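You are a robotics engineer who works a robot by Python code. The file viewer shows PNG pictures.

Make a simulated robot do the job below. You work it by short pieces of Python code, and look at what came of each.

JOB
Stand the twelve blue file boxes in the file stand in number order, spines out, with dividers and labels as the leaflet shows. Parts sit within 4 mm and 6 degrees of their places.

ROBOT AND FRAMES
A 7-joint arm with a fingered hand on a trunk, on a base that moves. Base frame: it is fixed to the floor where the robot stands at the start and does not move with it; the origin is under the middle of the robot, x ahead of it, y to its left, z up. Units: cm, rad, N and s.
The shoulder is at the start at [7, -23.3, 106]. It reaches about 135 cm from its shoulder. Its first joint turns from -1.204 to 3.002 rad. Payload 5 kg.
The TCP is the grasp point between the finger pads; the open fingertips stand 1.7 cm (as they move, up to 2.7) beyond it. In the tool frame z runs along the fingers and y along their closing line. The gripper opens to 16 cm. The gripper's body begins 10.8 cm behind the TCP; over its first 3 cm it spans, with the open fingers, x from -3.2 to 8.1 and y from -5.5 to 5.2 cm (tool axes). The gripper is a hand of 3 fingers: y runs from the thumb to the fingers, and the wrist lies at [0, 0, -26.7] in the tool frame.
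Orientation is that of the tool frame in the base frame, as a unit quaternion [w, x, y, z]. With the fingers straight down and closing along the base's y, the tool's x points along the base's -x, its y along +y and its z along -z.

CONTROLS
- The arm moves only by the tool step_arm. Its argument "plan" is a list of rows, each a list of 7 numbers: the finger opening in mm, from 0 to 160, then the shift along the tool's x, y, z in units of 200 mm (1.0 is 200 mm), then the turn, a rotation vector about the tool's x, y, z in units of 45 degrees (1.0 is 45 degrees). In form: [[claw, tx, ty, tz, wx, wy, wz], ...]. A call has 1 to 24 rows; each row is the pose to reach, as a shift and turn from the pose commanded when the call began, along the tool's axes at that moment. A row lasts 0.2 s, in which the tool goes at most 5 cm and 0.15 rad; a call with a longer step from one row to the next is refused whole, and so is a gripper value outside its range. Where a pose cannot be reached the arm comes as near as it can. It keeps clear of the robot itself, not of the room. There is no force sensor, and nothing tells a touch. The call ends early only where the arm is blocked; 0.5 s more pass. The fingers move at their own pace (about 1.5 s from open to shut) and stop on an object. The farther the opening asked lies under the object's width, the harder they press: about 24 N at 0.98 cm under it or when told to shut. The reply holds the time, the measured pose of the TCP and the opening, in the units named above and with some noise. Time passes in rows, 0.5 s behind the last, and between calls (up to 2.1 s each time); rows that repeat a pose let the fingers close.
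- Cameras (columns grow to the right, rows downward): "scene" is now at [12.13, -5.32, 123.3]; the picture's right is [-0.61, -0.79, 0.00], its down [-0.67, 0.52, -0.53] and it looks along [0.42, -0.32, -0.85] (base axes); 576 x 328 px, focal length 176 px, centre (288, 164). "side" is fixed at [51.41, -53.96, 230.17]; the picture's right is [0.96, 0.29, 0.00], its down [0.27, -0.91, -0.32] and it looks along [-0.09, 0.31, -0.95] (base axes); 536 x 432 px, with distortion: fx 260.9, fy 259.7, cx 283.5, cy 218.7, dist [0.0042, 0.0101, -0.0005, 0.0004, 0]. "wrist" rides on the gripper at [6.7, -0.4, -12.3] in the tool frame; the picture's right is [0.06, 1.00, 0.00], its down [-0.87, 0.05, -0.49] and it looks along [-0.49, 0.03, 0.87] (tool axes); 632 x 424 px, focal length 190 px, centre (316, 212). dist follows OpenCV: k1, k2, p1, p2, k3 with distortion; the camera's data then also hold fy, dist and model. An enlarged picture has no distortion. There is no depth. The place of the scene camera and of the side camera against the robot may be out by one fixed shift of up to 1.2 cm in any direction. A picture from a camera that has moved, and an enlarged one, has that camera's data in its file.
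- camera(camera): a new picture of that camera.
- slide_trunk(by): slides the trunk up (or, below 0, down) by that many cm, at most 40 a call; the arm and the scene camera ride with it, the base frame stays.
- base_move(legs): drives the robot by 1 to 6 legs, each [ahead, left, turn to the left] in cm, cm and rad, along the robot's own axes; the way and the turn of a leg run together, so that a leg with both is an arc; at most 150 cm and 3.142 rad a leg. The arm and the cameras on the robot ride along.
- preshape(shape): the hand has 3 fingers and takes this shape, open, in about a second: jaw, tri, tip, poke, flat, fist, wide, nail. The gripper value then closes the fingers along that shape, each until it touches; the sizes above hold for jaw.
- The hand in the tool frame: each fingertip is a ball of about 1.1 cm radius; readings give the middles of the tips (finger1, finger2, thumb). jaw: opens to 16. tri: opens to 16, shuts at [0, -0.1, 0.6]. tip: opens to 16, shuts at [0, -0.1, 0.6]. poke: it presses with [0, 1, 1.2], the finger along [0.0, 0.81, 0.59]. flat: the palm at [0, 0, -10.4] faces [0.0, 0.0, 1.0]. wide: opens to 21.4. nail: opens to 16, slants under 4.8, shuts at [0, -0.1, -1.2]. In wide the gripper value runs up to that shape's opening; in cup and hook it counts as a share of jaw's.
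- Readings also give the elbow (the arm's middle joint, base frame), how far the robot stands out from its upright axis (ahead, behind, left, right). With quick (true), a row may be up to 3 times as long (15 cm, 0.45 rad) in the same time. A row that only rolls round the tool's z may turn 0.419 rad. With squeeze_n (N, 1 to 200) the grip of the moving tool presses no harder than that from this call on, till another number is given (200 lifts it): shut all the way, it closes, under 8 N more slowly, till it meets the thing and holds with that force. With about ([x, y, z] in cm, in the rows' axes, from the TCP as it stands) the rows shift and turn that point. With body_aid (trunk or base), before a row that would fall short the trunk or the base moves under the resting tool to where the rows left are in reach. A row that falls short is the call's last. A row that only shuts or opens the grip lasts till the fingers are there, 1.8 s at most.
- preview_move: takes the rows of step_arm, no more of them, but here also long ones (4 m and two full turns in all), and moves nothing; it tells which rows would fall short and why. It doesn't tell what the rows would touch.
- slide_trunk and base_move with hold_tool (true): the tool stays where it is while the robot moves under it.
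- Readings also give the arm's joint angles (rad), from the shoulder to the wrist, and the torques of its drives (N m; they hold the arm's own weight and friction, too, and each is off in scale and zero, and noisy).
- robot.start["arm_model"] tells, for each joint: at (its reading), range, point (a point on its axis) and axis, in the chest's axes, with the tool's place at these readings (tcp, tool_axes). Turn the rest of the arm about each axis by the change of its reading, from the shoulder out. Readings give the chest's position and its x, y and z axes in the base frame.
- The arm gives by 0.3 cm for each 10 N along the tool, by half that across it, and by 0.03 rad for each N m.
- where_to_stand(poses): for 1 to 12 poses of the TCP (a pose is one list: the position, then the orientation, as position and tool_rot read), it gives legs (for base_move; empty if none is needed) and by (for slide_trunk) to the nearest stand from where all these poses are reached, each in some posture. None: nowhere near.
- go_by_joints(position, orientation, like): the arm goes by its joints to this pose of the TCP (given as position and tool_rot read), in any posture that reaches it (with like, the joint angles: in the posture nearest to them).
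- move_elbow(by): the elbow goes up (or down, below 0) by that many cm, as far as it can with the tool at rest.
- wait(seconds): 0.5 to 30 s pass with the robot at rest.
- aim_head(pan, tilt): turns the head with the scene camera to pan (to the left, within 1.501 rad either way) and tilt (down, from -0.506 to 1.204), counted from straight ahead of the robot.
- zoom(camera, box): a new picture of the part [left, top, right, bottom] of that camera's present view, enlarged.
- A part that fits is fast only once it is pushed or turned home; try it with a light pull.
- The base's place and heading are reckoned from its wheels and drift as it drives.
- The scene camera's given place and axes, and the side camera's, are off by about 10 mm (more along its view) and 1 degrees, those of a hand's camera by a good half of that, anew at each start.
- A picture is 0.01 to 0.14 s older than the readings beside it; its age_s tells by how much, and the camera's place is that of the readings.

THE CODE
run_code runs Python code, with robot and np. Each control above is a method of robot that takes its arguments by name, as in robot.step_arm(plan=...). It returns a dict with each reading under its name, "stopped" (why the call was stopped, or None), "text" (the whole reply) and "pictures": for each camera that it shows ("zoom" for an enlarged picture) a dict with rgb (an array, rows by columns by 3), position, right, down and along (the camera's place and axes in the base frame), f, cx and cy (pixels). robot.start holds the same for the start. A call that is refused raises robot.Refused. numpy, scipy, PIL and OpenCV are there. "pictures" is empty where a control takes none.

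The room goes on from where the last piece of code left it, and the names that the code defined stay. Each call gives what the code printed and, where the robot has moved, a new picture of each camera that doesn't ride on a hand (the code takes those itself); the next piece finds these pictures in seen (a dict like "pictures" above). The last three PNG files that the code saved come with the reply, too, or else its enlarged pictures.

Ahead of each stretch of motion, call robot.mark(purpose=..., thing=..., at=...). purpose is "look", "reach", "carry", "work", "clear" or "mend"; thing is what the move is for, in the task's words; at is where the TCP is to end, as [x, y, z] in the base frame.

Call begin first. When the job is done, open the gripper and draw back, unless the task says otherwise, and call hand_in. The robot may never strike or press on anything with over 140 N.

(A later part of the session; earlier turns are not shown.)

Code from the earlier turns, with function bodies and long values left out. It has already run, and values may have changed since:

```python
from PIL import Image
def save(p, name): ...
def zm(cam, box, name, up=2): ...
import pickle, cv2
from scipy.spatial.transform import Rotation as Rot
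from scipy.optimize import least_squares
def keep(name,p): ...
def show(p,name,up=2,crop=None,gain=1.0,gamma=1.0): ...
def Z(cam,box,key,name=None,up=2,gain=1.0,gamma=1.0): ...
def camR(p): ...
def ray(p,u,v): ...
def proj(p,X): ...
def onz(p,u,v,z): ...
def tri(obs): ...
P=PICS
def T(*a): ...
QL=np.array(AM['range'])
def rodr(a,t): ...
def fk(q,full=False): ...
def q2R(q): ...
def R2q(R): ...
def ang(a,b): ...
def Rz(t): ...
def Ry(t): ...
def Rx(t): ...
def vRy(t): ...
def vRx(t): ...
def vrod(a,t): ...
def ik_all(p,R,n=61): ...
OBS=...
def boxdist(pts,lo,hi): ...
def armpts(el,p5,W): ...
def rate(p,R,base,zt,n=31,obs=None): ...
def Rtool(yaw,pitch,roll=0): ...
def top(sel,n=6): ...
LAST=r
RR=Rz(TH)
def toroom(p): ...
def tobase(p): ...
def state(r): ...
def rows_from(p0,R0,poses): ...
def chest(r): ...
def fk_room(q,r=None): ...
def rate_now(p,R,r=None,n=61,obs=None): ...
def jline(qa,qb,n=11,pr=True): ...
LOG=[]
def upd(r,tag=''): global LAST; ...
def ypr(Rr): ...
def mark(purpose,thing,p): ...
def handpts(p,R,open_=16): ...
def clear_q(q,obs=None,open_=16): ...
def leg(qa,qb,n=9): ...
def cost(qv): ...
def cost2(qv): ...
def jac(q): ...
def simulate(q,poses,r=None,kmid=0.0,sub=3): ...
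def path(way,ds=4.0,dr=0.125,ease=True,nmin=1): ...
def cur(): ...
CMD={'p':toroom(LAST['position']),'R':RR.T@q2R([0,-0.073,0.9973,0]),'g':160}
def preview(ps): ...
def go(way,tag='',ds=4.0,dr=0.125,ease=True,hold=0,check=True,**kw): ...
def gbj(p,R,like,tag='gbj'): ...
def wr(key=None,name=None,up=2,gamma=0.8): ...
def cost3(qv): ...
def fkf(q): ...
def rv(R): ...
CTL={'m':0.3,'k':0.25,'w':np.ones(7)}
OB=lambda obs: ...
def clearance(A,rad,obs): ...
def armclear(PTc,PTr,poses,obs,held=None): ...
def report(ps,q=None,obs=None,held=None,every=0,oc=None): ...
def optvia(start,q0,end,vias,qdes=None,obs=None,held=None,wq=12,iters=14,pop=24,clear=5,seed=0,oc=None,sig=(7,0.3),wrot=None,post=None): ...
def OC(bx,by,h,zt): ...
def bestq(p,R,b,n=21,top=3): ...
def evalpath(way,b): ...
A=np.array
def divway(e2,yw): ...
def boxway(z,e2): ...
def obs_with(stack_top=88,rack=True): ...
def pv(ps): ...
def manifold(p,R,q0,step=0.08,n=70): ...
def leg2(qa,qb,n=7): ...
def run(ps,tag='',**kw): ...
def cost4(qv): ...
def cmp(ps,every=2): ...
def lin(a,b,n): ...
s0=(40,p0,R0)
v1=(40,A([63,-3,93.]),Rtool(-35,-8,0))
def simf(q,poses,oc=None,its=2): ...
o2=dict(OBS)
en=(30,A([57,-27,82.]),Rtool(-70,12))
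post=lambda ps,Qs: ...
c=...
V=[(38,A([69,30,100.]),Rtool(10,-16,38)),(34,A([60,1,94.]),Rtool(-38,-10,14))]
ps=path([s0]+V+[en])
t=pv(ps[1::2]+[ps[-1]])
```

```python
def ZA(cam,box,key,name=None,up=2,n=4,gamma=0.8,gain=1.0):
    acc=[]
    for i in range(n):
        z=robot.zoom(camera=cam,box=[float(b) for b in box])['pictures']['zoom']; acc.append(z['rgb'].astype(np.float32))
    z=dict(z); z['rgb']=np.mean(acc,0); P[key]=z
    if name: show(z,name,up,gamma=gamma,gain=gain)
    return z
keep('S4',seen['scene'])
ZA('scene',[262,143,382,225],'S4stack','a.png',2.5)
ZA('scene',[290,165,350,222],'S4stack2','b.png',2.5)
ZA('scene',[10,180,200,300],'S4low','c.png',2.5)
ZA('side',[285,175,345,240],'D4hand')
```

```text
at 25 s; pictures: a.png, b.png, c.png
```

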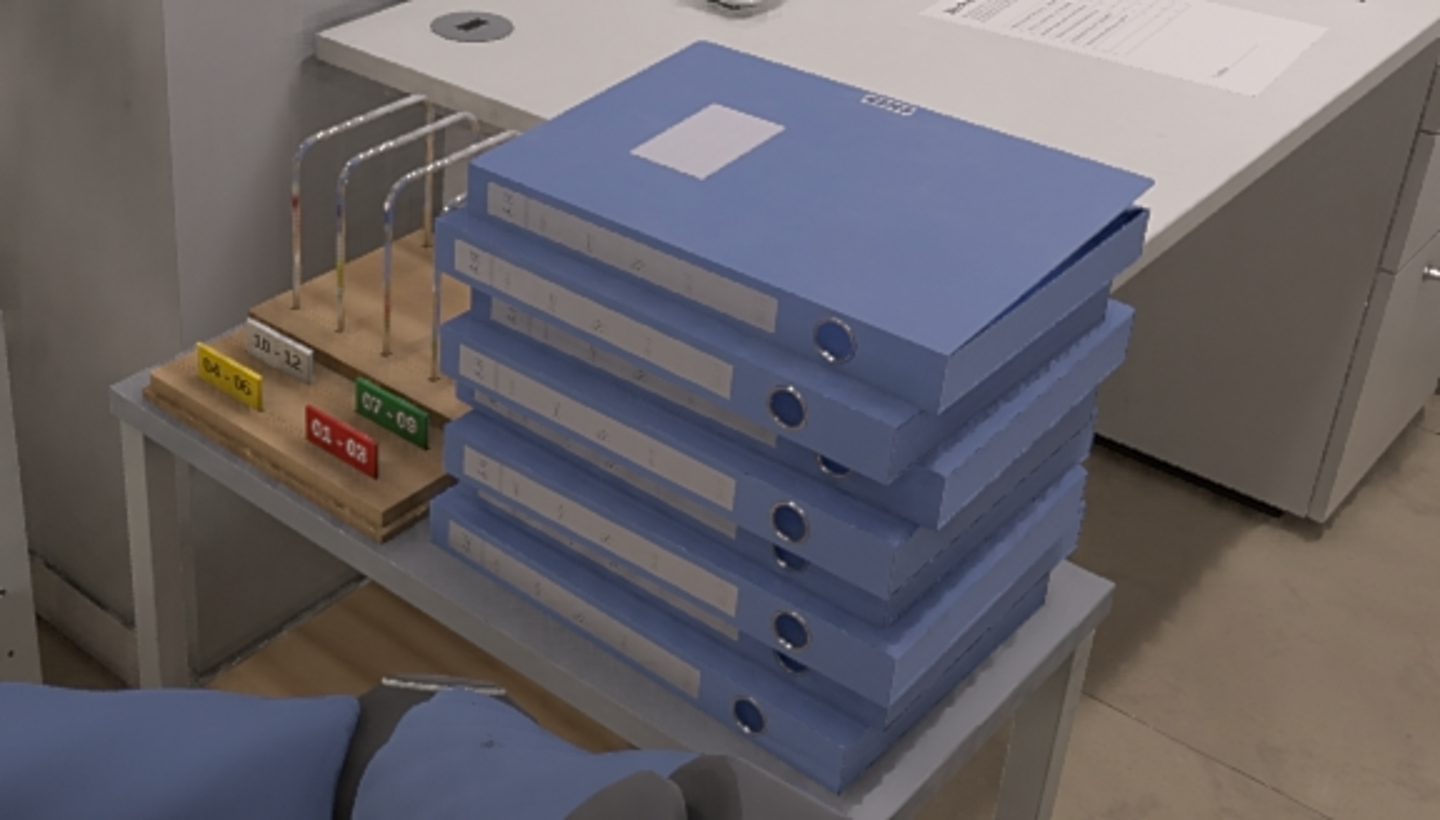

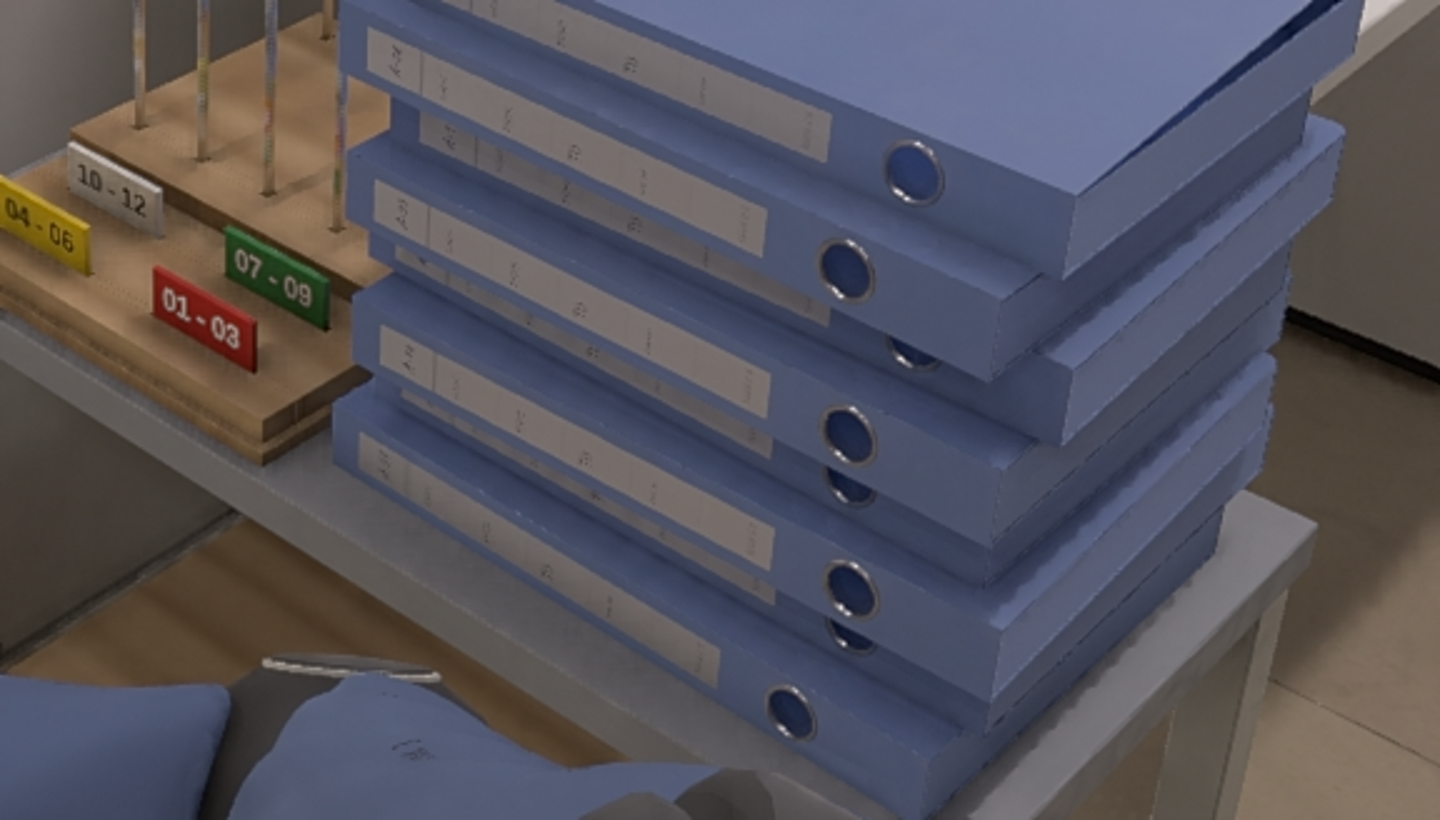

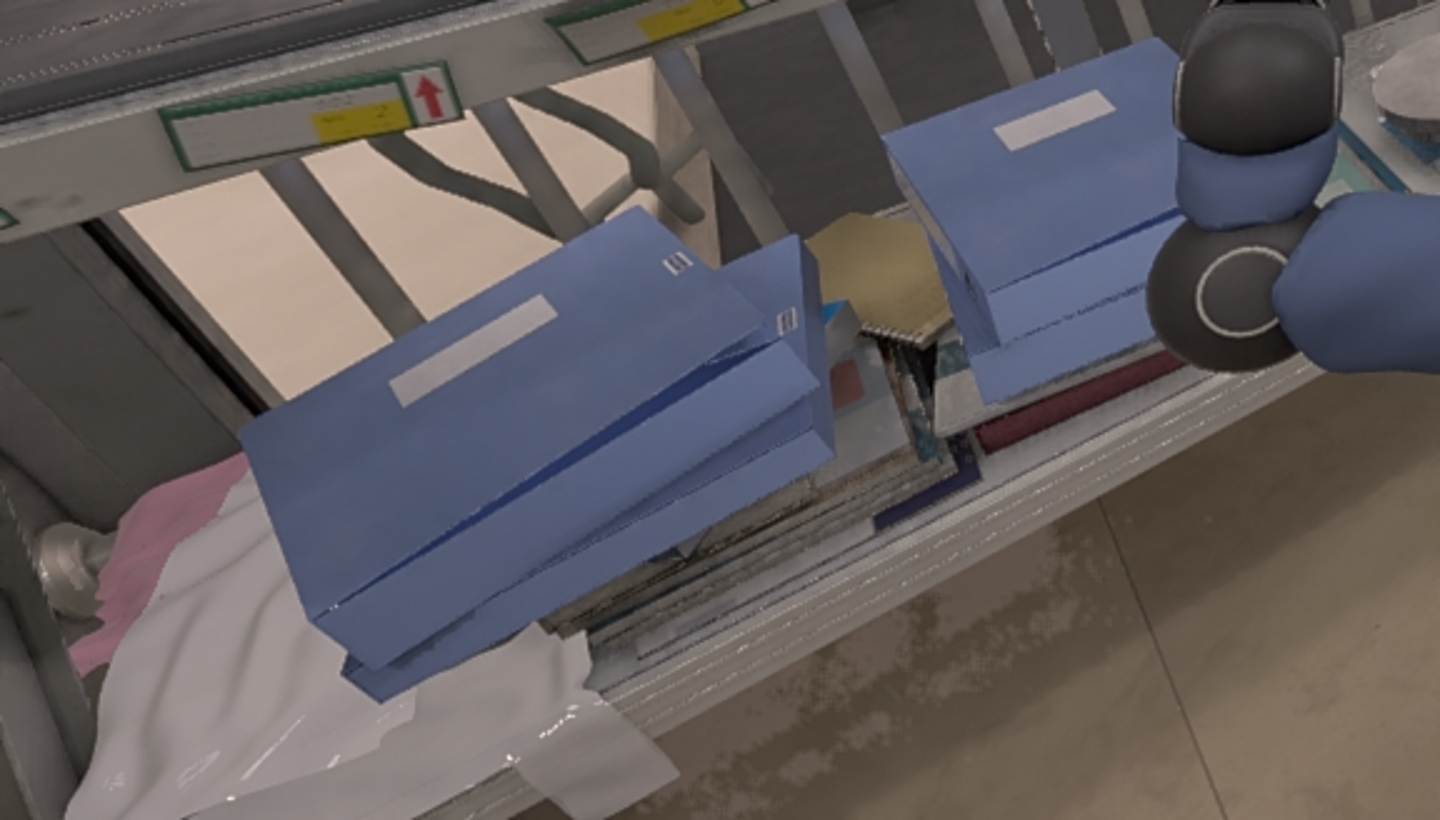

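```python
run(path([(CMD['g'],CMD['p'],CMD['R']),(34,A([60,1,94.]),Rtool(-38,-8,14)),en]),'reach2')
wr('W6','a.png')
ZA('wrist',[200,120,440,280],'W6rack','b.png',2)
ZA('wrist',[430,80,632,300],'W6stack','c.png',2)
```

```text
reach2 t 28.3 stop None room [ 56.99 -27.06  81.77] ypr [-70.11  12.23  -0.09] open 3.03 q [ 0.55  0.25  0.64  1.72  1.21 -0.42  0.81] el [14. 17. 62.] zc 105.81
   model [ 0.44  0.43  0.42  1.68  1.44 -0.58  0.91]
at 28 s; pictures: scene, side, a.png, b.png, c.png
```

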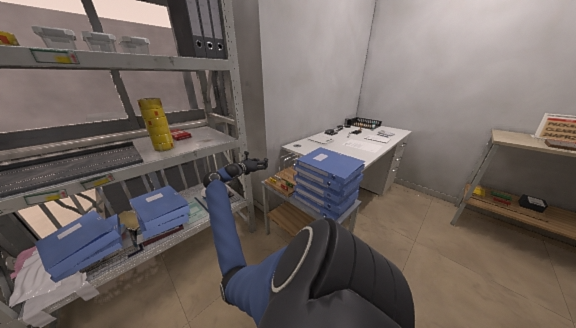

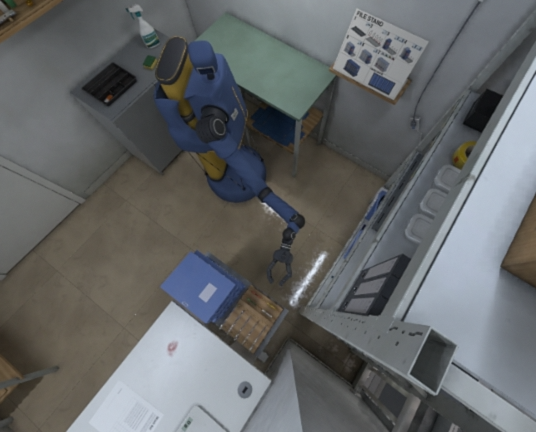

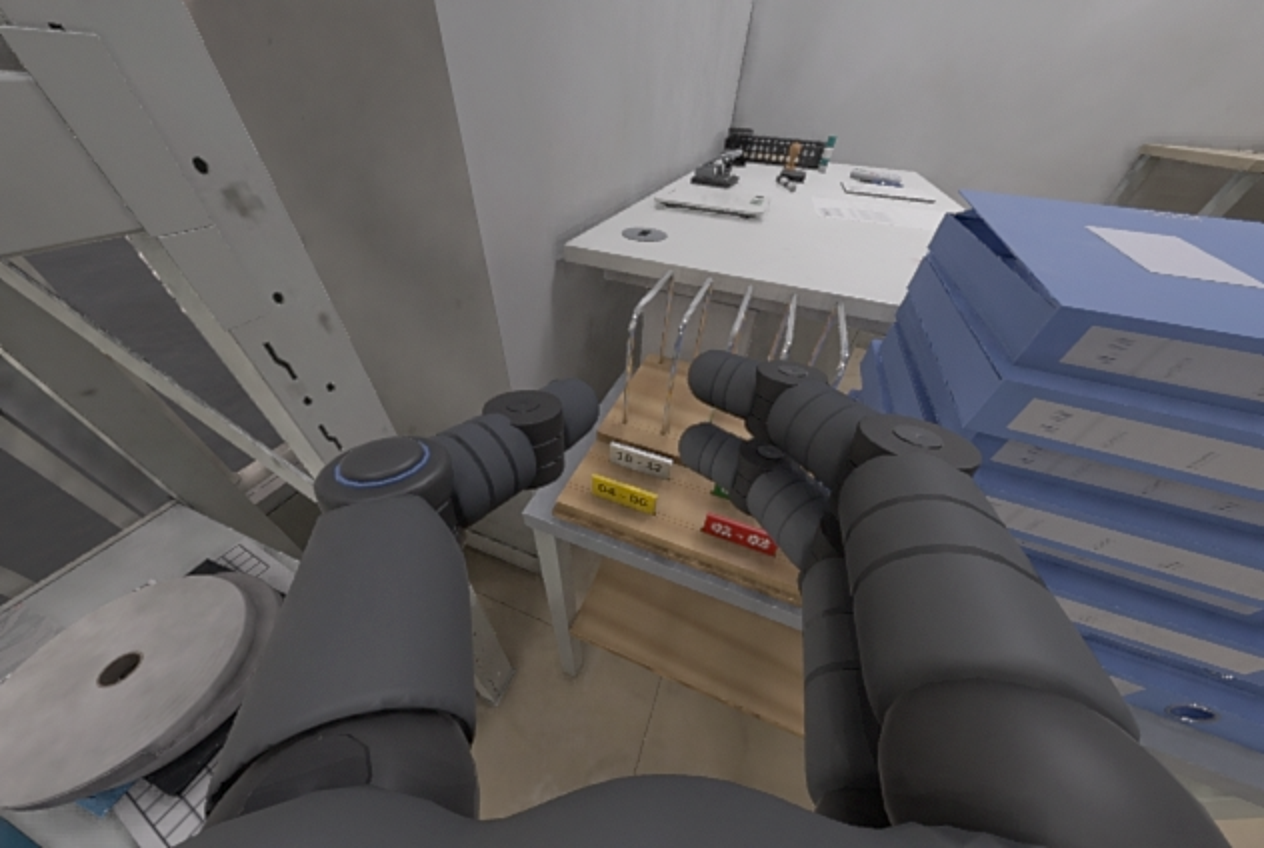

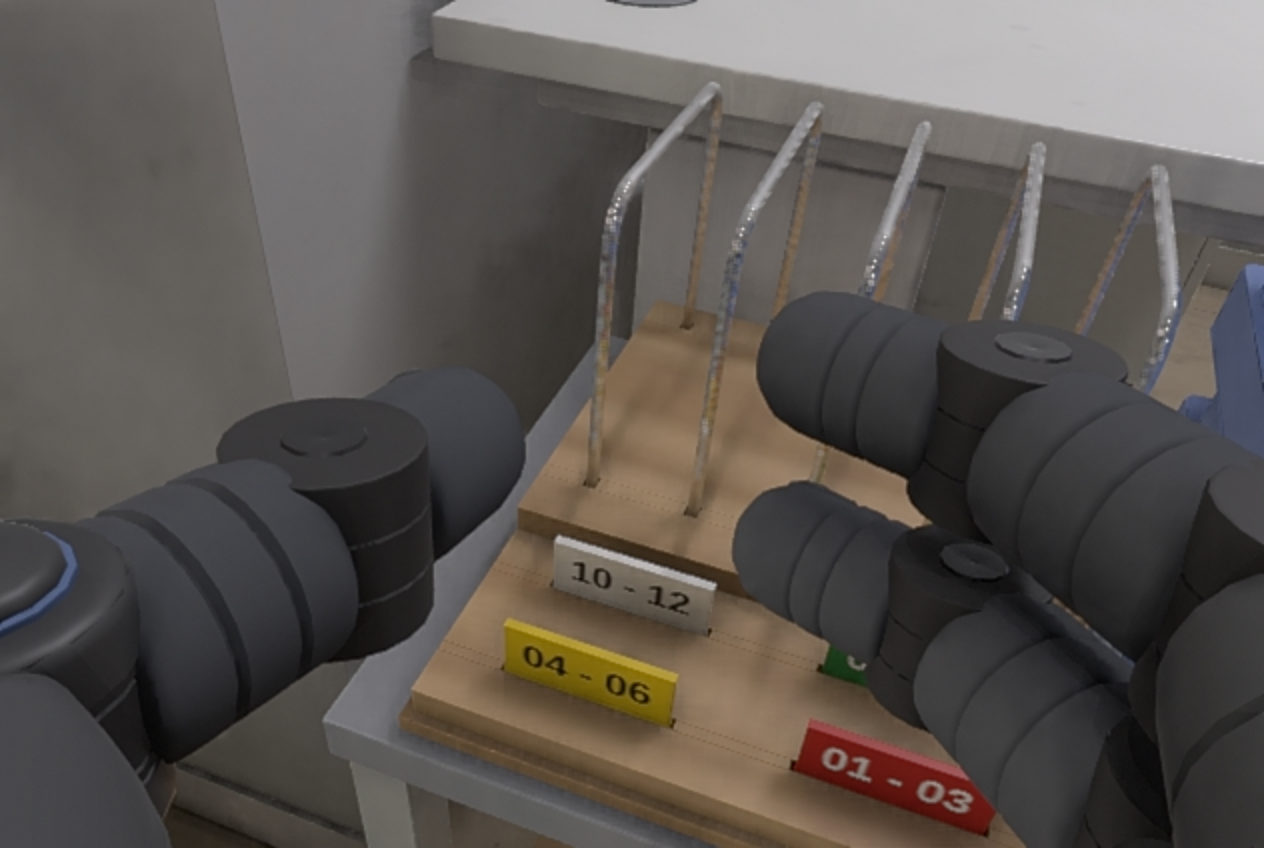

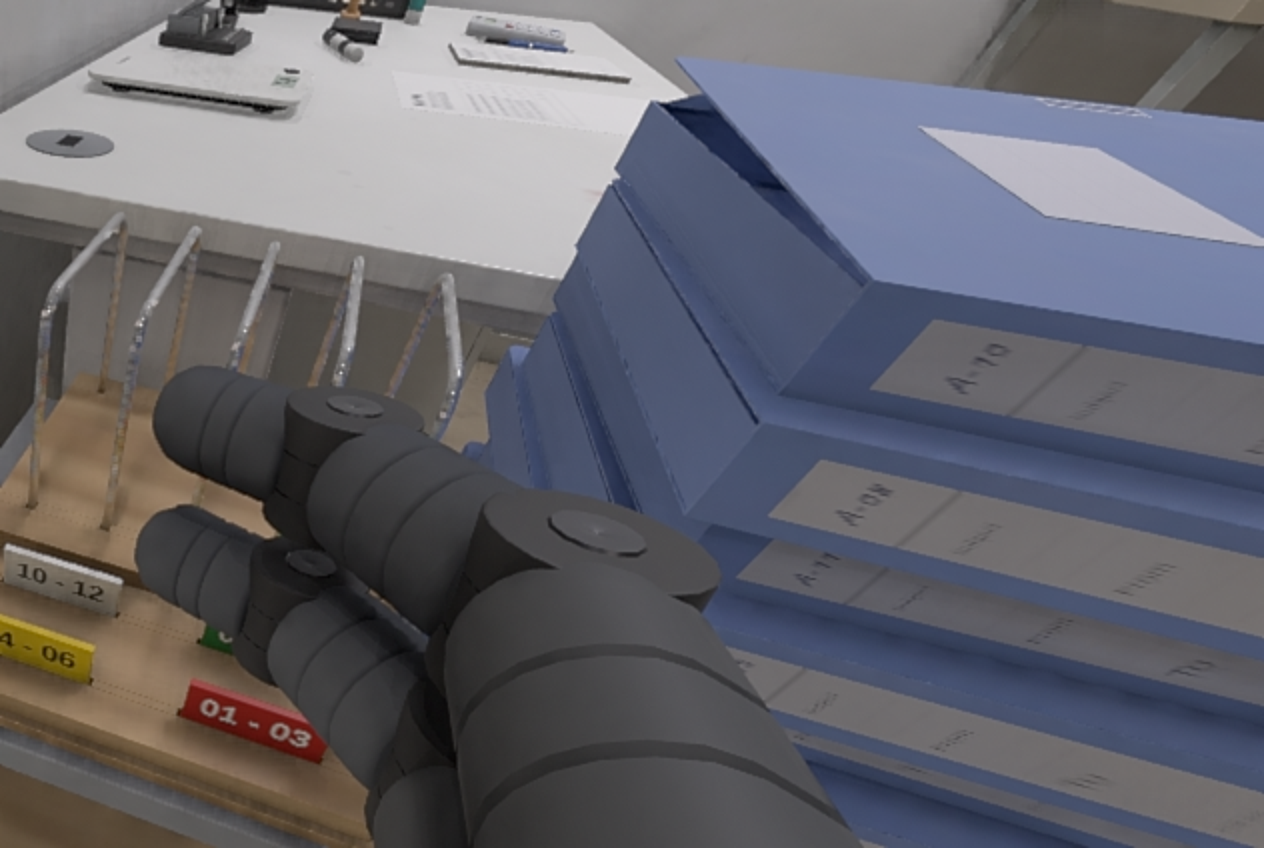

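```python
np.set_printoptions(precision=3)
# nominal mount from readings
def mount_from(p,r):
    pt,Rt=state(r); return Rt.T@(np.array(p['position'])-pt),Rt.T@camR(p)
ms=[mount_from(P['W0'],robot.start),mount_from(P['W6'],LAST)]+[mount_from(P[k],dict(LOG)[t]) for k,t in (('W1','tilt'),('W2','way'),('W3','elbow'),('W4','elbow down'),('W5','reach1'))]
for t,R in ms: print(t,R[:,0],R[:,2])
MT=np.mean([m[0] for m in ms],0); MR=Rot.from_matrix(np.array([m[1] for m in ms])).mean().as_matrix(); print(MT,MR)
ps_=[robot.camera(camera='wrist')['pictures']['wrist'] for i in range(3)]
for p in ps_: print(p['position'],p['right'],p['along'],p['age_s'])
np.set_printoptions(precision=2)
def handmask(p):
    m=np.full((424,632),255,np.uint8)
    cv2.fillPoly(m,[np.array([(80,424),(100,385),(145,225),(230,190),(305,183),(305,225),(240,275),(242,385),(398,380),(398,290),(335,235),(340,168),(430,178),(505,215),(590,370),(632,410),(632,424)],np.int32)],0)
    return m
sift=cv2.SIFT_create(nfeatures=4000,contrastThreshold=0.008,edgeThreshold=8)
FE={}
def feats(k,up=2):
    if k not in FE:
        g=cv2.cvtColor(np.asarray(P[k]['rgb']).astype(np.uint8),cv2.COLOR_RGB2GRAY); g=cv2.resize(g,None,fx=up,fy=up,interpolation=cv2.INTER_CUBIC)
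        m=cv2.resize(handmask(P[k]),None,fx=up,fy=up,interpolation=cv2.INTER_NEAREST)
        kp,d=sift.detectAndCompute(g,m); FE[k]=((np.array([x.pt for x in kp])+0.5-0.25)/up,d,np.array([x.size for x in kp])/up)
    return FE[k]
def match(a,b,gate=0.025):
    ua,da,sa=feats(a); ub,db,sb_=feats(b); ms=cv2.BFMatcher().knnMatch(da,db,k=2); out=[]
    for m,n in ms:
        if m.distance<0.8*n.distance and sa[m.queryIdx]<8:
            o1,d1=ray(P[a],*ua[m.queryIdx]); o2,d2=ray(P[b],*ub[m.trainIdx]); bl=o2-o1; nrm=np.cross(bl,d1); nrm/=np.linalg.norm(nrm)
            if abs(nrm@d2)<gate:
                X,e=tri([(P[a],*ua[m.queryIdx]),(P[b],*ub[m.trainIdx])])
                if (X-o1)@d1>10 and (X-o2)@d2>10: out.append((ua[m.queryIdx],ub[m.trainIdx]))
    return out
for a,b in (('W1','W2'),('W2','W4'),('W2','W5'),('W4','W5'),('W5','W6'),('W1','W4')): print(a,b,len(match(a,b)))
```

```text
[  6.625  -0.365 -12.298] [0.062 0.998 0.003] [-0.491  0.028  0.871]
[  6.747  -0.41  -12.31 ] [ 0.062  0.998 -0.001] [-0.489  0.031  0.872]
[  6.707  -0.402 -12.2  ] [ 0.062  0.998 -0.   ] [-0.49   0.031  0.871]
[  6.54   -0.525 -12.374] [ 0.062  0.998 -0.004] [-0.49   0.034  0.871]
[  6.555  -0.408 -12.344] [0.064 0.998 0.001] [-0.491  0.03   0.871]
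[  6.535  -0.42  -12.277] [ 0.063  0.998 -0.   ] [-0.489  0.031  0.872]
[  6.685  -0.278 -12.135] [ 0.063  0.998 -0.001] [-0.491  0.032  0.871]
[  6.628  -0.401 -12.277] [[ 0.063 -0.869 -0.49 ]
 [ 0.998  0.054  0.031]
 [-0.    -0.491  0.871]]
[ 45.91 -32.74  90.97] [-0.997 -0.046  0.062] [-0.007 -0.749 -0.663] 0.107
[ 45.91 -32.74  90.97] [-0.997 -0.046  0.062] [-0.007 -0.749 -0.663] 0.107
[ 45.91 -32.74  90.97] [-0.997 -0.046  0.062] [-0.007 -0.749 -0.663] 0.107
W1 W2 13
W2 W4 59
W2 W5 5
W4 W5 9
W5 W6 4
W1 W4 10
at 28 s; pictures: none, as the robot has not moved
```

```python
from PIL import ImageDraw
def handpose(p):
    Rc=camR(p); Rt=Rc@MR.T; return np.array(p['position'])-Rt@MT,Rt      # base frame
CAL={'wrist':(np.zeros(3),np.zeros(3))}
def fix(p,cal=None):
    """wrist picture with the corrected mount, in the room frame"""
    dt,dw=cal or CAL['wrist']; pt,Rt=handpose(p); Rc=RR.T@Rt@Rot.from_rotvec(dw).as_matrix()@MR
    q=dict(p); q.update(position=toroom(pt+Rt@(MT+dt)),right=Rc[:,0],down=Rc[:,1],along=Rc[:,2],hp=toroom(pt),hR=RR.T@Rt); return q
def roomcam(p):
    Rc=RR.T@camR(p); q=dict(p); q.update(position=toroom(p['position']),right=Rc[:,0],down=Rc[:,1],along=Rc[:,2]); return q
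def overlay(p,name,pts=(),segs=(),balls=(),up=2,gamma=0.8,crop=None,gain=1.0):
    show(p,name,up,gamma=gamma,gain=gain); im=Image.open(name).convert('RGB'); d=ImageDraw.Draw(im)
    for X in pts:
        u,v=proj(p,X)[0]*up; d.line([u-5,v,u+5,v],fill=(255,0,0)); d.line([u,v-5,u,v+5],fill=(255,0,0))
    for a,b in segs:
        L=np.linspace(a,b,12); L=L[((L-p['position'])@camR(p))[:,2]>1]
        if len(L)>1: d.line([tuple(x) for x in proj(p,L)*up],fill=(0,255,0))
    for X,r in balls:
        v=np.array(X)-p['position']; D=np.linalg.norm(v); v/=D; a=np.cross(v,[0.1,0.2,1]); a/=np.linalg.norm(a); b=np.cross(v,a); t=np.linspace(0,2*np.pi,40)[:,None]
        d.line([tuple(x) for x in proj(p,p['position']+v*np.sqrt(D*D-r*r)+r*(a*np.cos(t)+b*np.sin(t)))*up],fill=(255,255,0))
    if crop: im=im.crop(crop)
    im.save(name)
def tips(n=1):
    return np.mean([LAST['fingertips']],0)
f=fix(P['W6rack']); print(f['hp'],ypr(f['hR']),LAST['fingertips'])
overlay(f,'a.png',pts=[[43.4+5*i,y,62] for i in range(5) for y in (-49.5,-64.5)],balls=[(f['hp']+f['hR']@t,1.1) for t in tips()],gamma=0.6)
```

```text
[ 57.   -27.06  81.9 ] [-70.12  12.17  -0.07] [[1.56, 2.58, 0.66], [-1.54, 2.54, 0.72], [-0.01, -2.73, 0.53]]
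at 28 s; pictures: a.png
```

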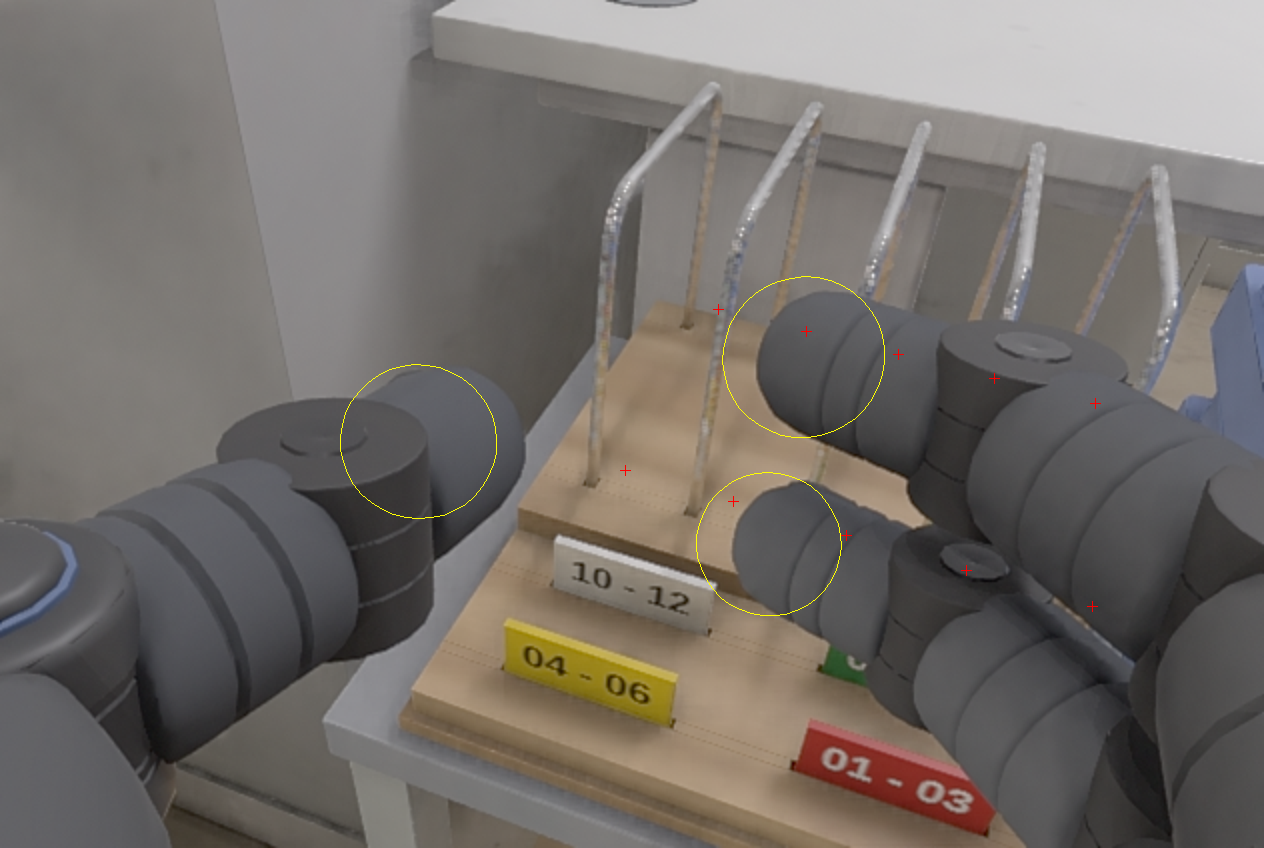

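```python
TIPOBS=[(P['W6rack'],np.array(c),k,np.array(uv)/2) for c,k,uv in (
 ([0,-2.71,0.52],0,[(445,367),(525,452),(500,510),(490,382),(515,413)]),
 ([1.5,2.6,0.62],1,[(757,370),(835,292),(785,309),(780,418),(763,340)]),
 ([-1.5,2.6,0.62],1,[(733,550),(800,482),(753,499),(753,597)]))]
PAIRS={(a,b):match(a,b) for a,b in (('W1','W2'),('W2','W4'),('W2','W5'),('W4','W5'),('W5','W6'),('W1','W4'))}
def rays(p,uv):
    uv=np.atleast_2d(uv); d=np.c_[(uv[:,0]-p['cx'])/p['f'],(uv[:,1]-p['cy'])/p.get('fy',p['f']),np.ones(len(uv))]@camR(p).T
    return d/np.linalg.norm(d,axis=1)[:,None]
def res_cal(x):
    cal=(x[:3],x[3:6]); r=[]
    for p,c,k,uv in TIPOBS:
        f=fix(p,cal); v=f['hp']+f['hR']@c-f['position']; d=rays(f,uv); r+=list((np.linalg.norm(np.cross(d,v),axis=1)-x[6+k])/0.04)
    for (a,b),ms in PAIRS.items():
        if not ms: continue
        fa,fb=fix(P[a],cal),fix(P[b],cal); da=rays(fa,[m[0] for m in ms]); db=rays(fb,[m[1] for m in ms]); bl=fb['position']-fa['position']; bl/=np.linalg.norm(bl)
        n1=np.cross(bl,da); n2=np.cross(bl,db); r+=list((n1*db).sum(1)/np.sqrt((n1**2).sum(1)+(n2**2).sum(1))*190/0.4)
    r+=list(x[:3]/0.5)+list(x[3:6]/0.01)+list((x[6:8]-1.1)/0.05)
    return np.array(r)
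o=least_squares(res_cal,np.r_[np.zeros(6),1.1,1.1],loss='cauchy',f_scale=1.5,x_scale=np.r_[[.3]*3,[.01]*3,.1,.1])
print(o.x[:3],np.degrees(o.x[3:6]),o.x[6:],np.median(abs(o.fun))); cov=np.linalg.inv(o.jac.T@o.jac); sd=np.sqrt(np.diag(cov)); print(sd[:3],np.degrees(sd[3:6]))
CAL['wrist']=(o.x[:3],o.x[3:6])
f=fix(P['W6rack'])
for z in (61,61.5,62):
    h=[onz(f,u/2,v/2,z) for u,v in [(592,483),(693,513),(687,325)]]; print(z,h,ang(h[0],h[1]),ang(h[0],h[2]))
```

```text
[ 0.02 -0.23 -0.1 ] [0.4  0.15 0.32] [1.11 0.99] 0.72589583533481
[0.04 0.05 0.1 ] [0.08 0.09 0.08]
61 [array([ 65.46, -49.06,  61.  ]), array([ 60.62, -49.06,  61.  ]), array([ 65.59, -63.76,  61.  ])] (np.float64(179.92457515966316), np.float64(4.8370327968512)) (np.float64(-89.49956369463929), np.float64(14.695798260405484))
61.5 [array([ 65.27, -48.53,  61.5 ]), array([ 60.51, -48.52,  61.5 ]), array([ 65.4 , -62.98,  61.5 ])] (np.float64(179.92457515966314), np.float64(4.756450856029076)) (np.float64(-89.49956369463926), np.float64(14.450975453637517))
62 [array([ 65.08, -47.99,  62.  ]), array([ 60.4 , -47.98,  62.  ]), array([ 65.2 , -62.19,  62.  ])] (np.float64(179.92457515966325), np.float64(4.675868915206952)) (np.float64(-89.49956369463926), np.float64(14.206152646869555))
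at 28 s; pictures: none, as the robot has not moved
```

```python
def onplane(p,u,v,n,d):
    o,r=ray(p,u,v); n=np.array(n,float); return o+r*(d-o@n)/(r@n)
def toolcam(p):
    f=fix(p); q=dict(f); Rc=f['hR'].T@camR(f); q.update(position=f['hR'].T@(f['position']-f['hp']),right=Rc[:,0],down=Rc[:,1],along=Rc[:,2]); return q
tc=toolcam(P['W6rack']); t6=toolcam(P['W6']); t4=toolcam(P['W4']); t0_=toolcam(P['W0'])
for h in (1.2,1.4):
    print('f1 dip',onplane(tc,1033/2,347/2,[1,0,0],1.5+h),'f2 dip',onplane(tc,975/2,561/2,[1,0,0],-1.5+h),'edge',onplane(tc,1126/2,362/2,[1,0,0],1.5+h-0.1))
    print('f1 pip',onplane(t6,917/2,436/2,[1,0,0],1.5+h+.1),'edge',onplane(t6,979/2,455/2,[1,0,0],1.5+h))
    print('th dip',onplane(tc,323/2,438/2,[1,0,0],h+.1),'edge',onplane(tc,217/2,448/2,[1,0,0],h),'th pip',onplane(t6,382/2,461/2,[1,0,0],h+.2),onplane(t6,316/2,485/2,[1,0,0],h))
    print('open16 f1 dip',onplane(t0_,937/2,391/2,[1,0,0],1.5+h),'pip',onplane(t0_,1005/2,466/2,[1,0,0],1.5+h),'th pip',onplane(t0_,327/2,474/2,[1,0,0],h+.2))
for u,v in [(592,483),(611,222),(626,186),(714,90),(687,325)]: print(onplane(f,u/2,v/2,[1,0,0],65.72))
for u,v in [(1160,172),(1170,300),(1163,350)]: print(onplane(f,u/2,v/2,[1,0,0],45.72))
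fs=fix(P['W6stack'])
print('labels',onplane(f,507/2,624/2,[0,1,0],-39.5),onz(f,503/2,668/2,59),onz(f,553/2,584/2,59),onz(f,673/2,722/2,59))
print('stack',T2:=[onplane(fs,u/2,v/2,[1,0,0],41) for u,v in [(873,280),(778,393),(760,423),(686,513),(653,102),(678,58)]])
```

```text
f1 dip [ 2.7   4.4  -1.48] f2 dip [-0.3   4.46 -1.42] edge [ 2.6   5.5  -1.53]
f1 pip [ 2.8   5.66 -5.36] edge [ 2.7   6.68 -5.85]
th dip [ 1.3  -3.74 -2.02] edge [ 1.2  -4.9  -2.21] th pip [ 1.4  -6.05 -5.33] [ 1.2  -7.09 -6.02]
open16 f1 dip [ 2.7   8.2  -2.47] pip [ 2.7   6.91 -6.22] th pip [ 1.4  -6.89 -5.88]
f1 dip [ 2.9   4.15 -2.03] f2 dip [-0.1   4.31 -1.73] edge [ 2.8   5.2  -2.07]
f1 pip [ 3.    5.34 -5.73] edge [ 2.9   6.31 -6.18]
th dip [ 1.5  -3.62 -2.4 ] edge [ 1.4  -4.75 -2.59] th pip [ 1.6  -5.84 -5.6 ] [ 1.4  -6.85 -6.25]
open16 f1 dip [ 2.9   7.75 -2.97] pip [ 2.9   6.53 -6.53] th pip [ 1.6  -6.65 -6.13]
[ 65.72 -49.79  60.33]
[ 65.72 -50.25  73.28]
[ 65.72 -51.75  74.12]
[ 65.72 -63.87  73.97]
[ 65.72 -64.28  60.66]
[ 45.72 -64.1   74.03]
[ 45.72 -52.59  73.91]
[ 45.72 -50.41  73.14]
labels [ 65.18 -39.5   61.56] [ 65.31 -39.34  59.  ] [ 65.3  -44.33  59.  ] [ 58.23 -39.58  59.  ]
stack [array([ 41.  , -39.83,  84.58]), array([ 41.  , -39.83,  81.38]), array([ 41.  , -39.58,  80.56]), array([ 41.  , -39.48,  77.31]), array([ 41.  , -61.87,  84.34]), array([ 41.  , -61.72,  86.11])]
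at 28 s; pictures: none, as the robot has not moved
```

```python
def TW(*a):
    return tri([(fix(P[k]) ,u/s,v/s) for k,u,v,s in a])
print('stand FL top',TW(('W2',446,281,2),('W4',449,246,2)))
print('rim BL top',TW(('W2',590,316,2),('W4',622,239,2)))
print('post foot',TW(('W2',424,277,2),('W4',423,250,2)))
f4=fix(P['W4'])
for z in (90.5,91,91.5): print(z,[onz(f4,u/2,v/2,z) for u,v in [(449,246),(513,253),(582,319),(661,396)]])
OBS.update(cart=([5,-67,0],[72,-35,57.5]),stack=([8,-64,57],[43,-37,86]),rack=([44,-66,57],[68,-49,75]))
def grasp_pose(wire,yaw,pitch,back=0.0,up=0.0):
    R=Rtool(yaw,pitch); return A(wire,float)-R[:,2]*(0.55+back)+A([0,0,up]),R
pg,Rg=grasp_pose([60.7,-49.8,65.7],-102,12,back=6.5,up=0.8)
ps=path([(30,CMD['p'],CMD['R']),(22,A([61.5,-35,72.]),Rtool(-93,13)),(20,pg,Rg)]); report(ps,every=3)
mark('reach','divider',[60.8,-49.3,65.8])
t=pv(ps); print(t)
if 'every' in t: run(ps,'pre1'); wr('W7','a.png'); ZA('wrist',[200,60,440,300],'W7rack','b.png',2)
```

```text
stand FL top (array([83.3 , 83.36, 91.45]), [0.13, 0.13])
rim BL top (array([112.18,  83.99,  93.84]), [0.12, 0.12])
post foot (array([79.8 , 82.05, 91.53]), [0.04, 0.04])
90.5 [array([84.29, 85.72, 90.5 ]), array([92.7 , 84.54, 90.5 ]), array([92.99, 67.66, 90.5 ]), array([93.06, 52.62, 90.5 ])]
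91 [array([83.83, 84.63, 91.  ]), array([92.05, 83.48, 91.  ]), array([92.33, 66.97, 91.  ]), array([92.4 , 52.25, 91.  ])]
91.5 [array([83.36, 83.55, 91.5 ]), array([91.4 , 82.42, 91.5 ]), array([91.68, 66.28, 91.5 ]), array([91.74, 51.89, 91.5 ])]
rows 8 q_end [0.99 0.56 0.86 0.51 1.34 0.25 1.5 ] minmarg [1.72 0.65 1.7  0.48 0.12 1.64 1.5 ] err 0.014 body 10.4 arm 7.2 mid hand 3.4 rack [7, 1]
    [ 58. -28.  81.] [-73.  12.   0.] [ 0.57  0.25  0.64  1.65  1.22 -0.36  0.86] [15. 17. 62.]
    [ 61. -34.  73.] [-90.  13.   0.] [ 0.74  0.34  0.71  1.17  1.3  -0.07  1.15] [22. 16. 69.]
    [ 62. -42.  68.] [-101.   12.   -0.] [0.94 0.51 0.83 0.63 1.34 0.19 1.44] [29.  9. 79.]
every row is in reach
pre1 t 30.4 stop None room [ 62.47 -42.72  67.76] ypr [-102.12   12.21    0.1 ] open 2.16 q [1.01 0.51 1.   0.61 1.26 0.38 1.39] el [30. 10. 82.] zc 105.68
   model [0.99 0.56 0.86 0.51 1.34 0.25 1.5 ]
at 30 s; pictures: scene, side, a.png, b.png
```

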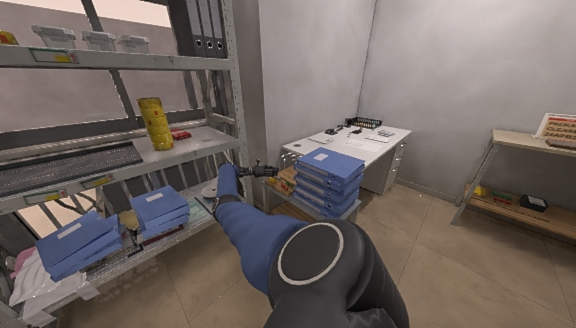

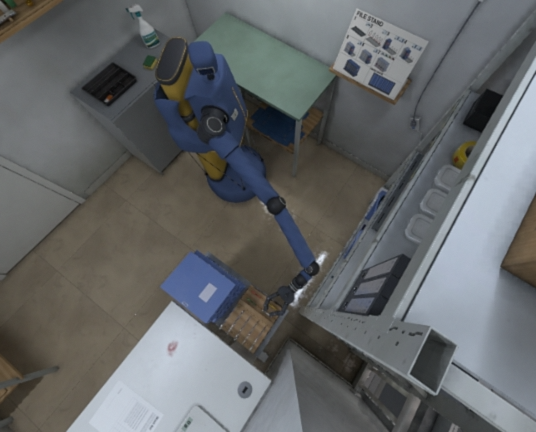

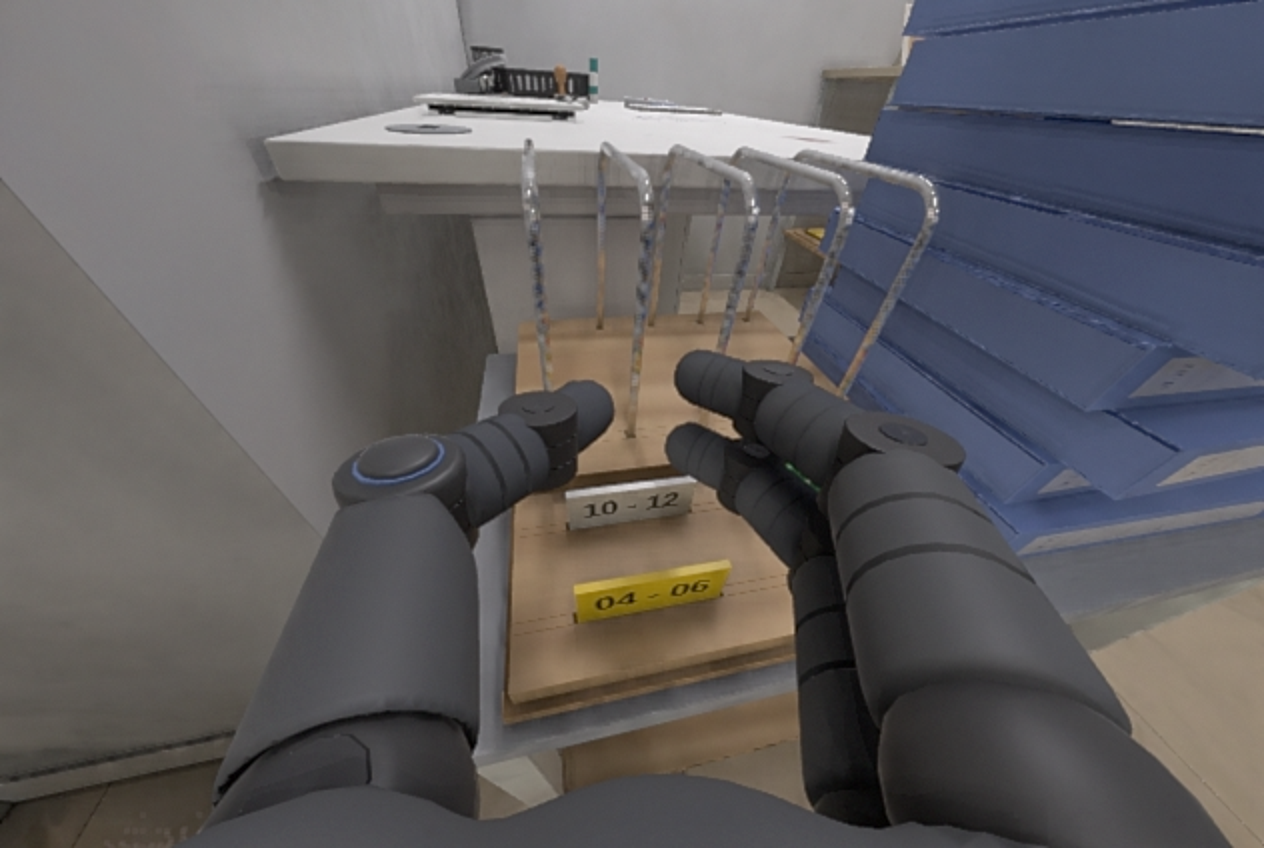

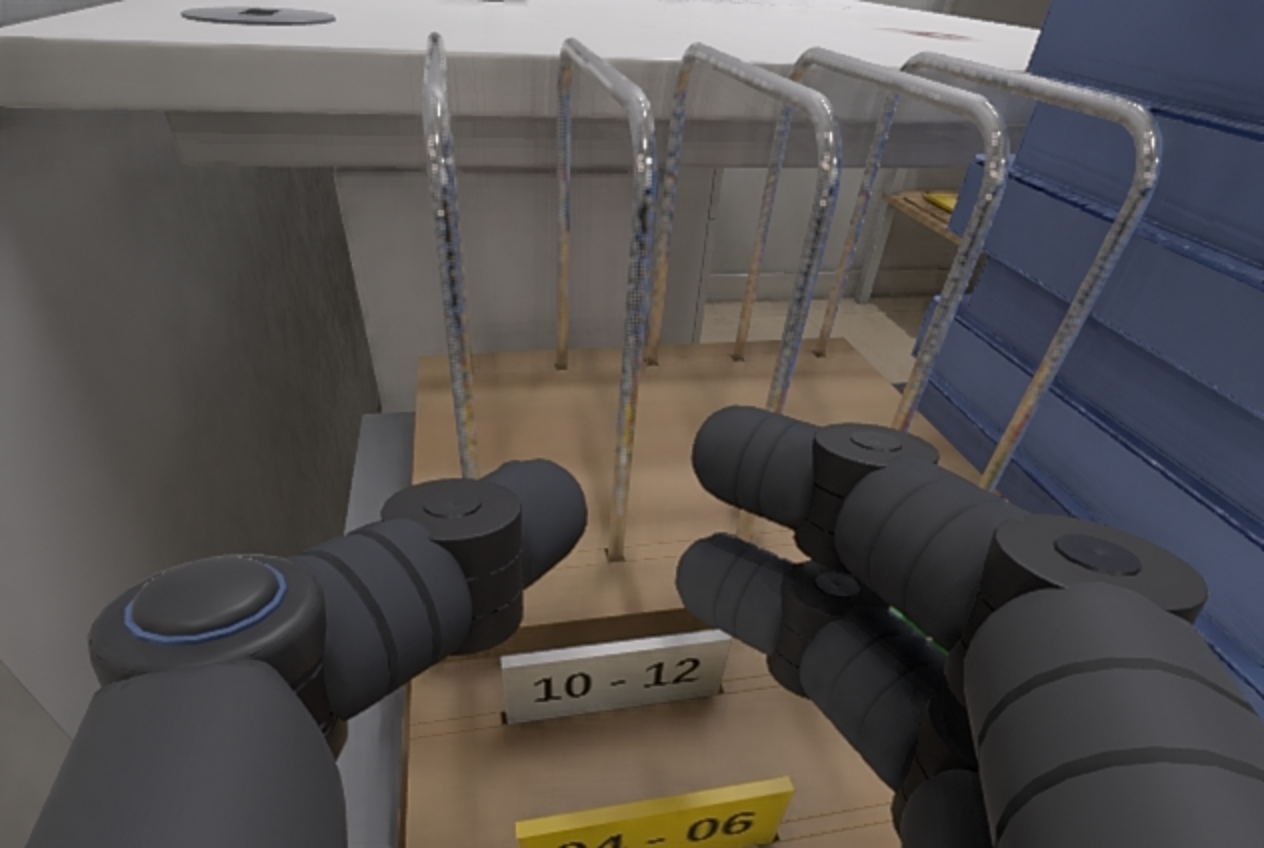

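```python
PAIRS[('W6','W7')]=match('W6','W7'); print(len(PAIRS[('W6','W7')]))
MAN=[ [('W6rack',556,543),('W7rack',503,670)],[('W6rack',715,588),('W7rack',733,639)],[('W6rack',507,626),('W7rack',520,841)],[('W6rack',676,678),('W7rack',795,793)],
      [('W6rack',662,302),('W7rack',421,356)],[('W6rack',709,632),('W7rack',721,690)],[('W6rack',434,14),('W7',264,140)],[('W6rack',412,690),('W7',506,698)],[('W6rack',324,721),('W7',477,768)],
      [('W2',446,281),('W4',449,246)],[('W2',590,316),('W4',622,239)] ]
RACKOBS=[('W6rack',4,0,592,483),('W6rack',3,0,693,513),('W6rack',4,1,687,325),('W7rack',3,0,615,555),('W7rack',3,1,561,366),('W7rack',2,1,653,362),('W7rack',1,1,738,358),('W7rack',0,1,821,354)]
TIPOBS.append((P['W7rack'],A([0,-2.27,0.52]),0,A([(587,510),(540,459),(572,474),(575,547)])/2))
TIPOBS.append((P['W7rack'],A([1.5,2.17,0.62]),1,A([(693,455),(745,406),(708,420),(708,493)])/2))
TIPOBS.append((P['W7rack'],A([-1.5,2.17,0.62]),1,A([(677,578),(720,533),(690,546),(690,610)])/2))
def rackpt(y,i,j): return y[:3]+Rz(y[3])@A([(i-3)*y[4],-j*y[5],0])
def res2(x):
    r=list(res_cal(x[:8])); cal=(x[:3],x[3:6]); F={}
    for k in set([o[0] for m in MAN for o in m]+[o[0] for o in RACKOBS]): F[k]=fix(P[k],cal)
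    for m in MAN:
        X,_=tri([(F[k],u/2,v/2) for k,u,v in m])
        for k,u,v in m: r+=list((proj(F[k],X)[0]-A([u,v])/2)/0.7)
    for k,i,j,u,v in RACKOBS: r+=list((proj(F[k],rackpt(x[8:],i,j))[0]-A([u,v])/2)/0.7)
    return np.array(r)
x0=np.r_[o.x[:8],60.7,-49.8,60.3,0,5,15]
o=least_squares(res2,x0,loss='cauchy',f_scale=1.5,x_scale=np.r_[[.3]*3,[.01]*3,.1,.1,.3,.3,.3,.01,.1,.1]); X1=o.x
print(o.x[:3],np.degrees(o.x[3:6]),o.x[6:8],o.x[8:11],np.degrees(o.x[11]),o.x[12:],np.median(abs(o.fun))); sd=np.sqrt(np.diag(np.linalg.inv(o.jac.T@o.jac))); print(sd[:3],np.degrees(sd[3:6]),sd[8:]); print(o.fun[-60:].round(1))
CAL['wrist']=(o.x[:3],o.x[3:6]); RK=o.x[8:]
f=fix(P['W7rack']); print(f['hp'],ypr(f['hR']))
def divider_segs(front,dirv,top=13.7,L=15,up=A([0,0,1.]),low=0):
    a=A(front,float); b=a+dirv*L; return [(a-up*low,a+up*(top-1.2)),(a+up*(top-1.2),a+up*top+dirv*1.2),(a+up*top+dirv*1.2,b+up*top),(b+up*top,b-up*low)]
overlay(f,'a.png',segs=sum([divider_segs(rackpt(RK,i,0),Rz(RK[3])@A([0,-1.,0]),L=RK[5]) for i in range(5)],[]),balls=[(f['hp']+f['hR']@c,1.05) for _,c,_,_ in TIPOBS[-3:]])
```

```text
8
[ 0.03 -0.2   0.03] [0.5  0.04 0.35] [1.15 1.02] [ 60.99 -50.57  59.63] 0.31223795384060365 [ 5.08 15.22] 0.7025258077410805
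[0.04 0.04 0.06] [0.06 0.06 0.07] [0.05 0.18 0.17 0.   0.07 0.19]
[  0.2  -0.3  -0.1   0.5  -0.3   0.5   0.1  -0.8  -0.2   0.1   0.2  -0.4  -0.8   0.9   0.4  -1.9  -0.3  -0.9   0.6   0.8  -0.2   0.3   0.1  -0.4   0.    0.
  -0.   -0.   -1.1   0.2   0.9  -0.9  13.7  -1.7 -13.5  14.    0.2  -0.7   0.1   0.8   0.2  -0.4  -0.1   0.6  -0.3  -0.6   0.3  -0.7   0.3   0.1   0.3   1.2
   0.1   0.4  -0.8   0.1   0.3  -0.1  -0.1  -0.2]
[ 62.49 -42.78  67.88] [-102.11   12.1     0.29]
at 30 s; pictures: a.png
```

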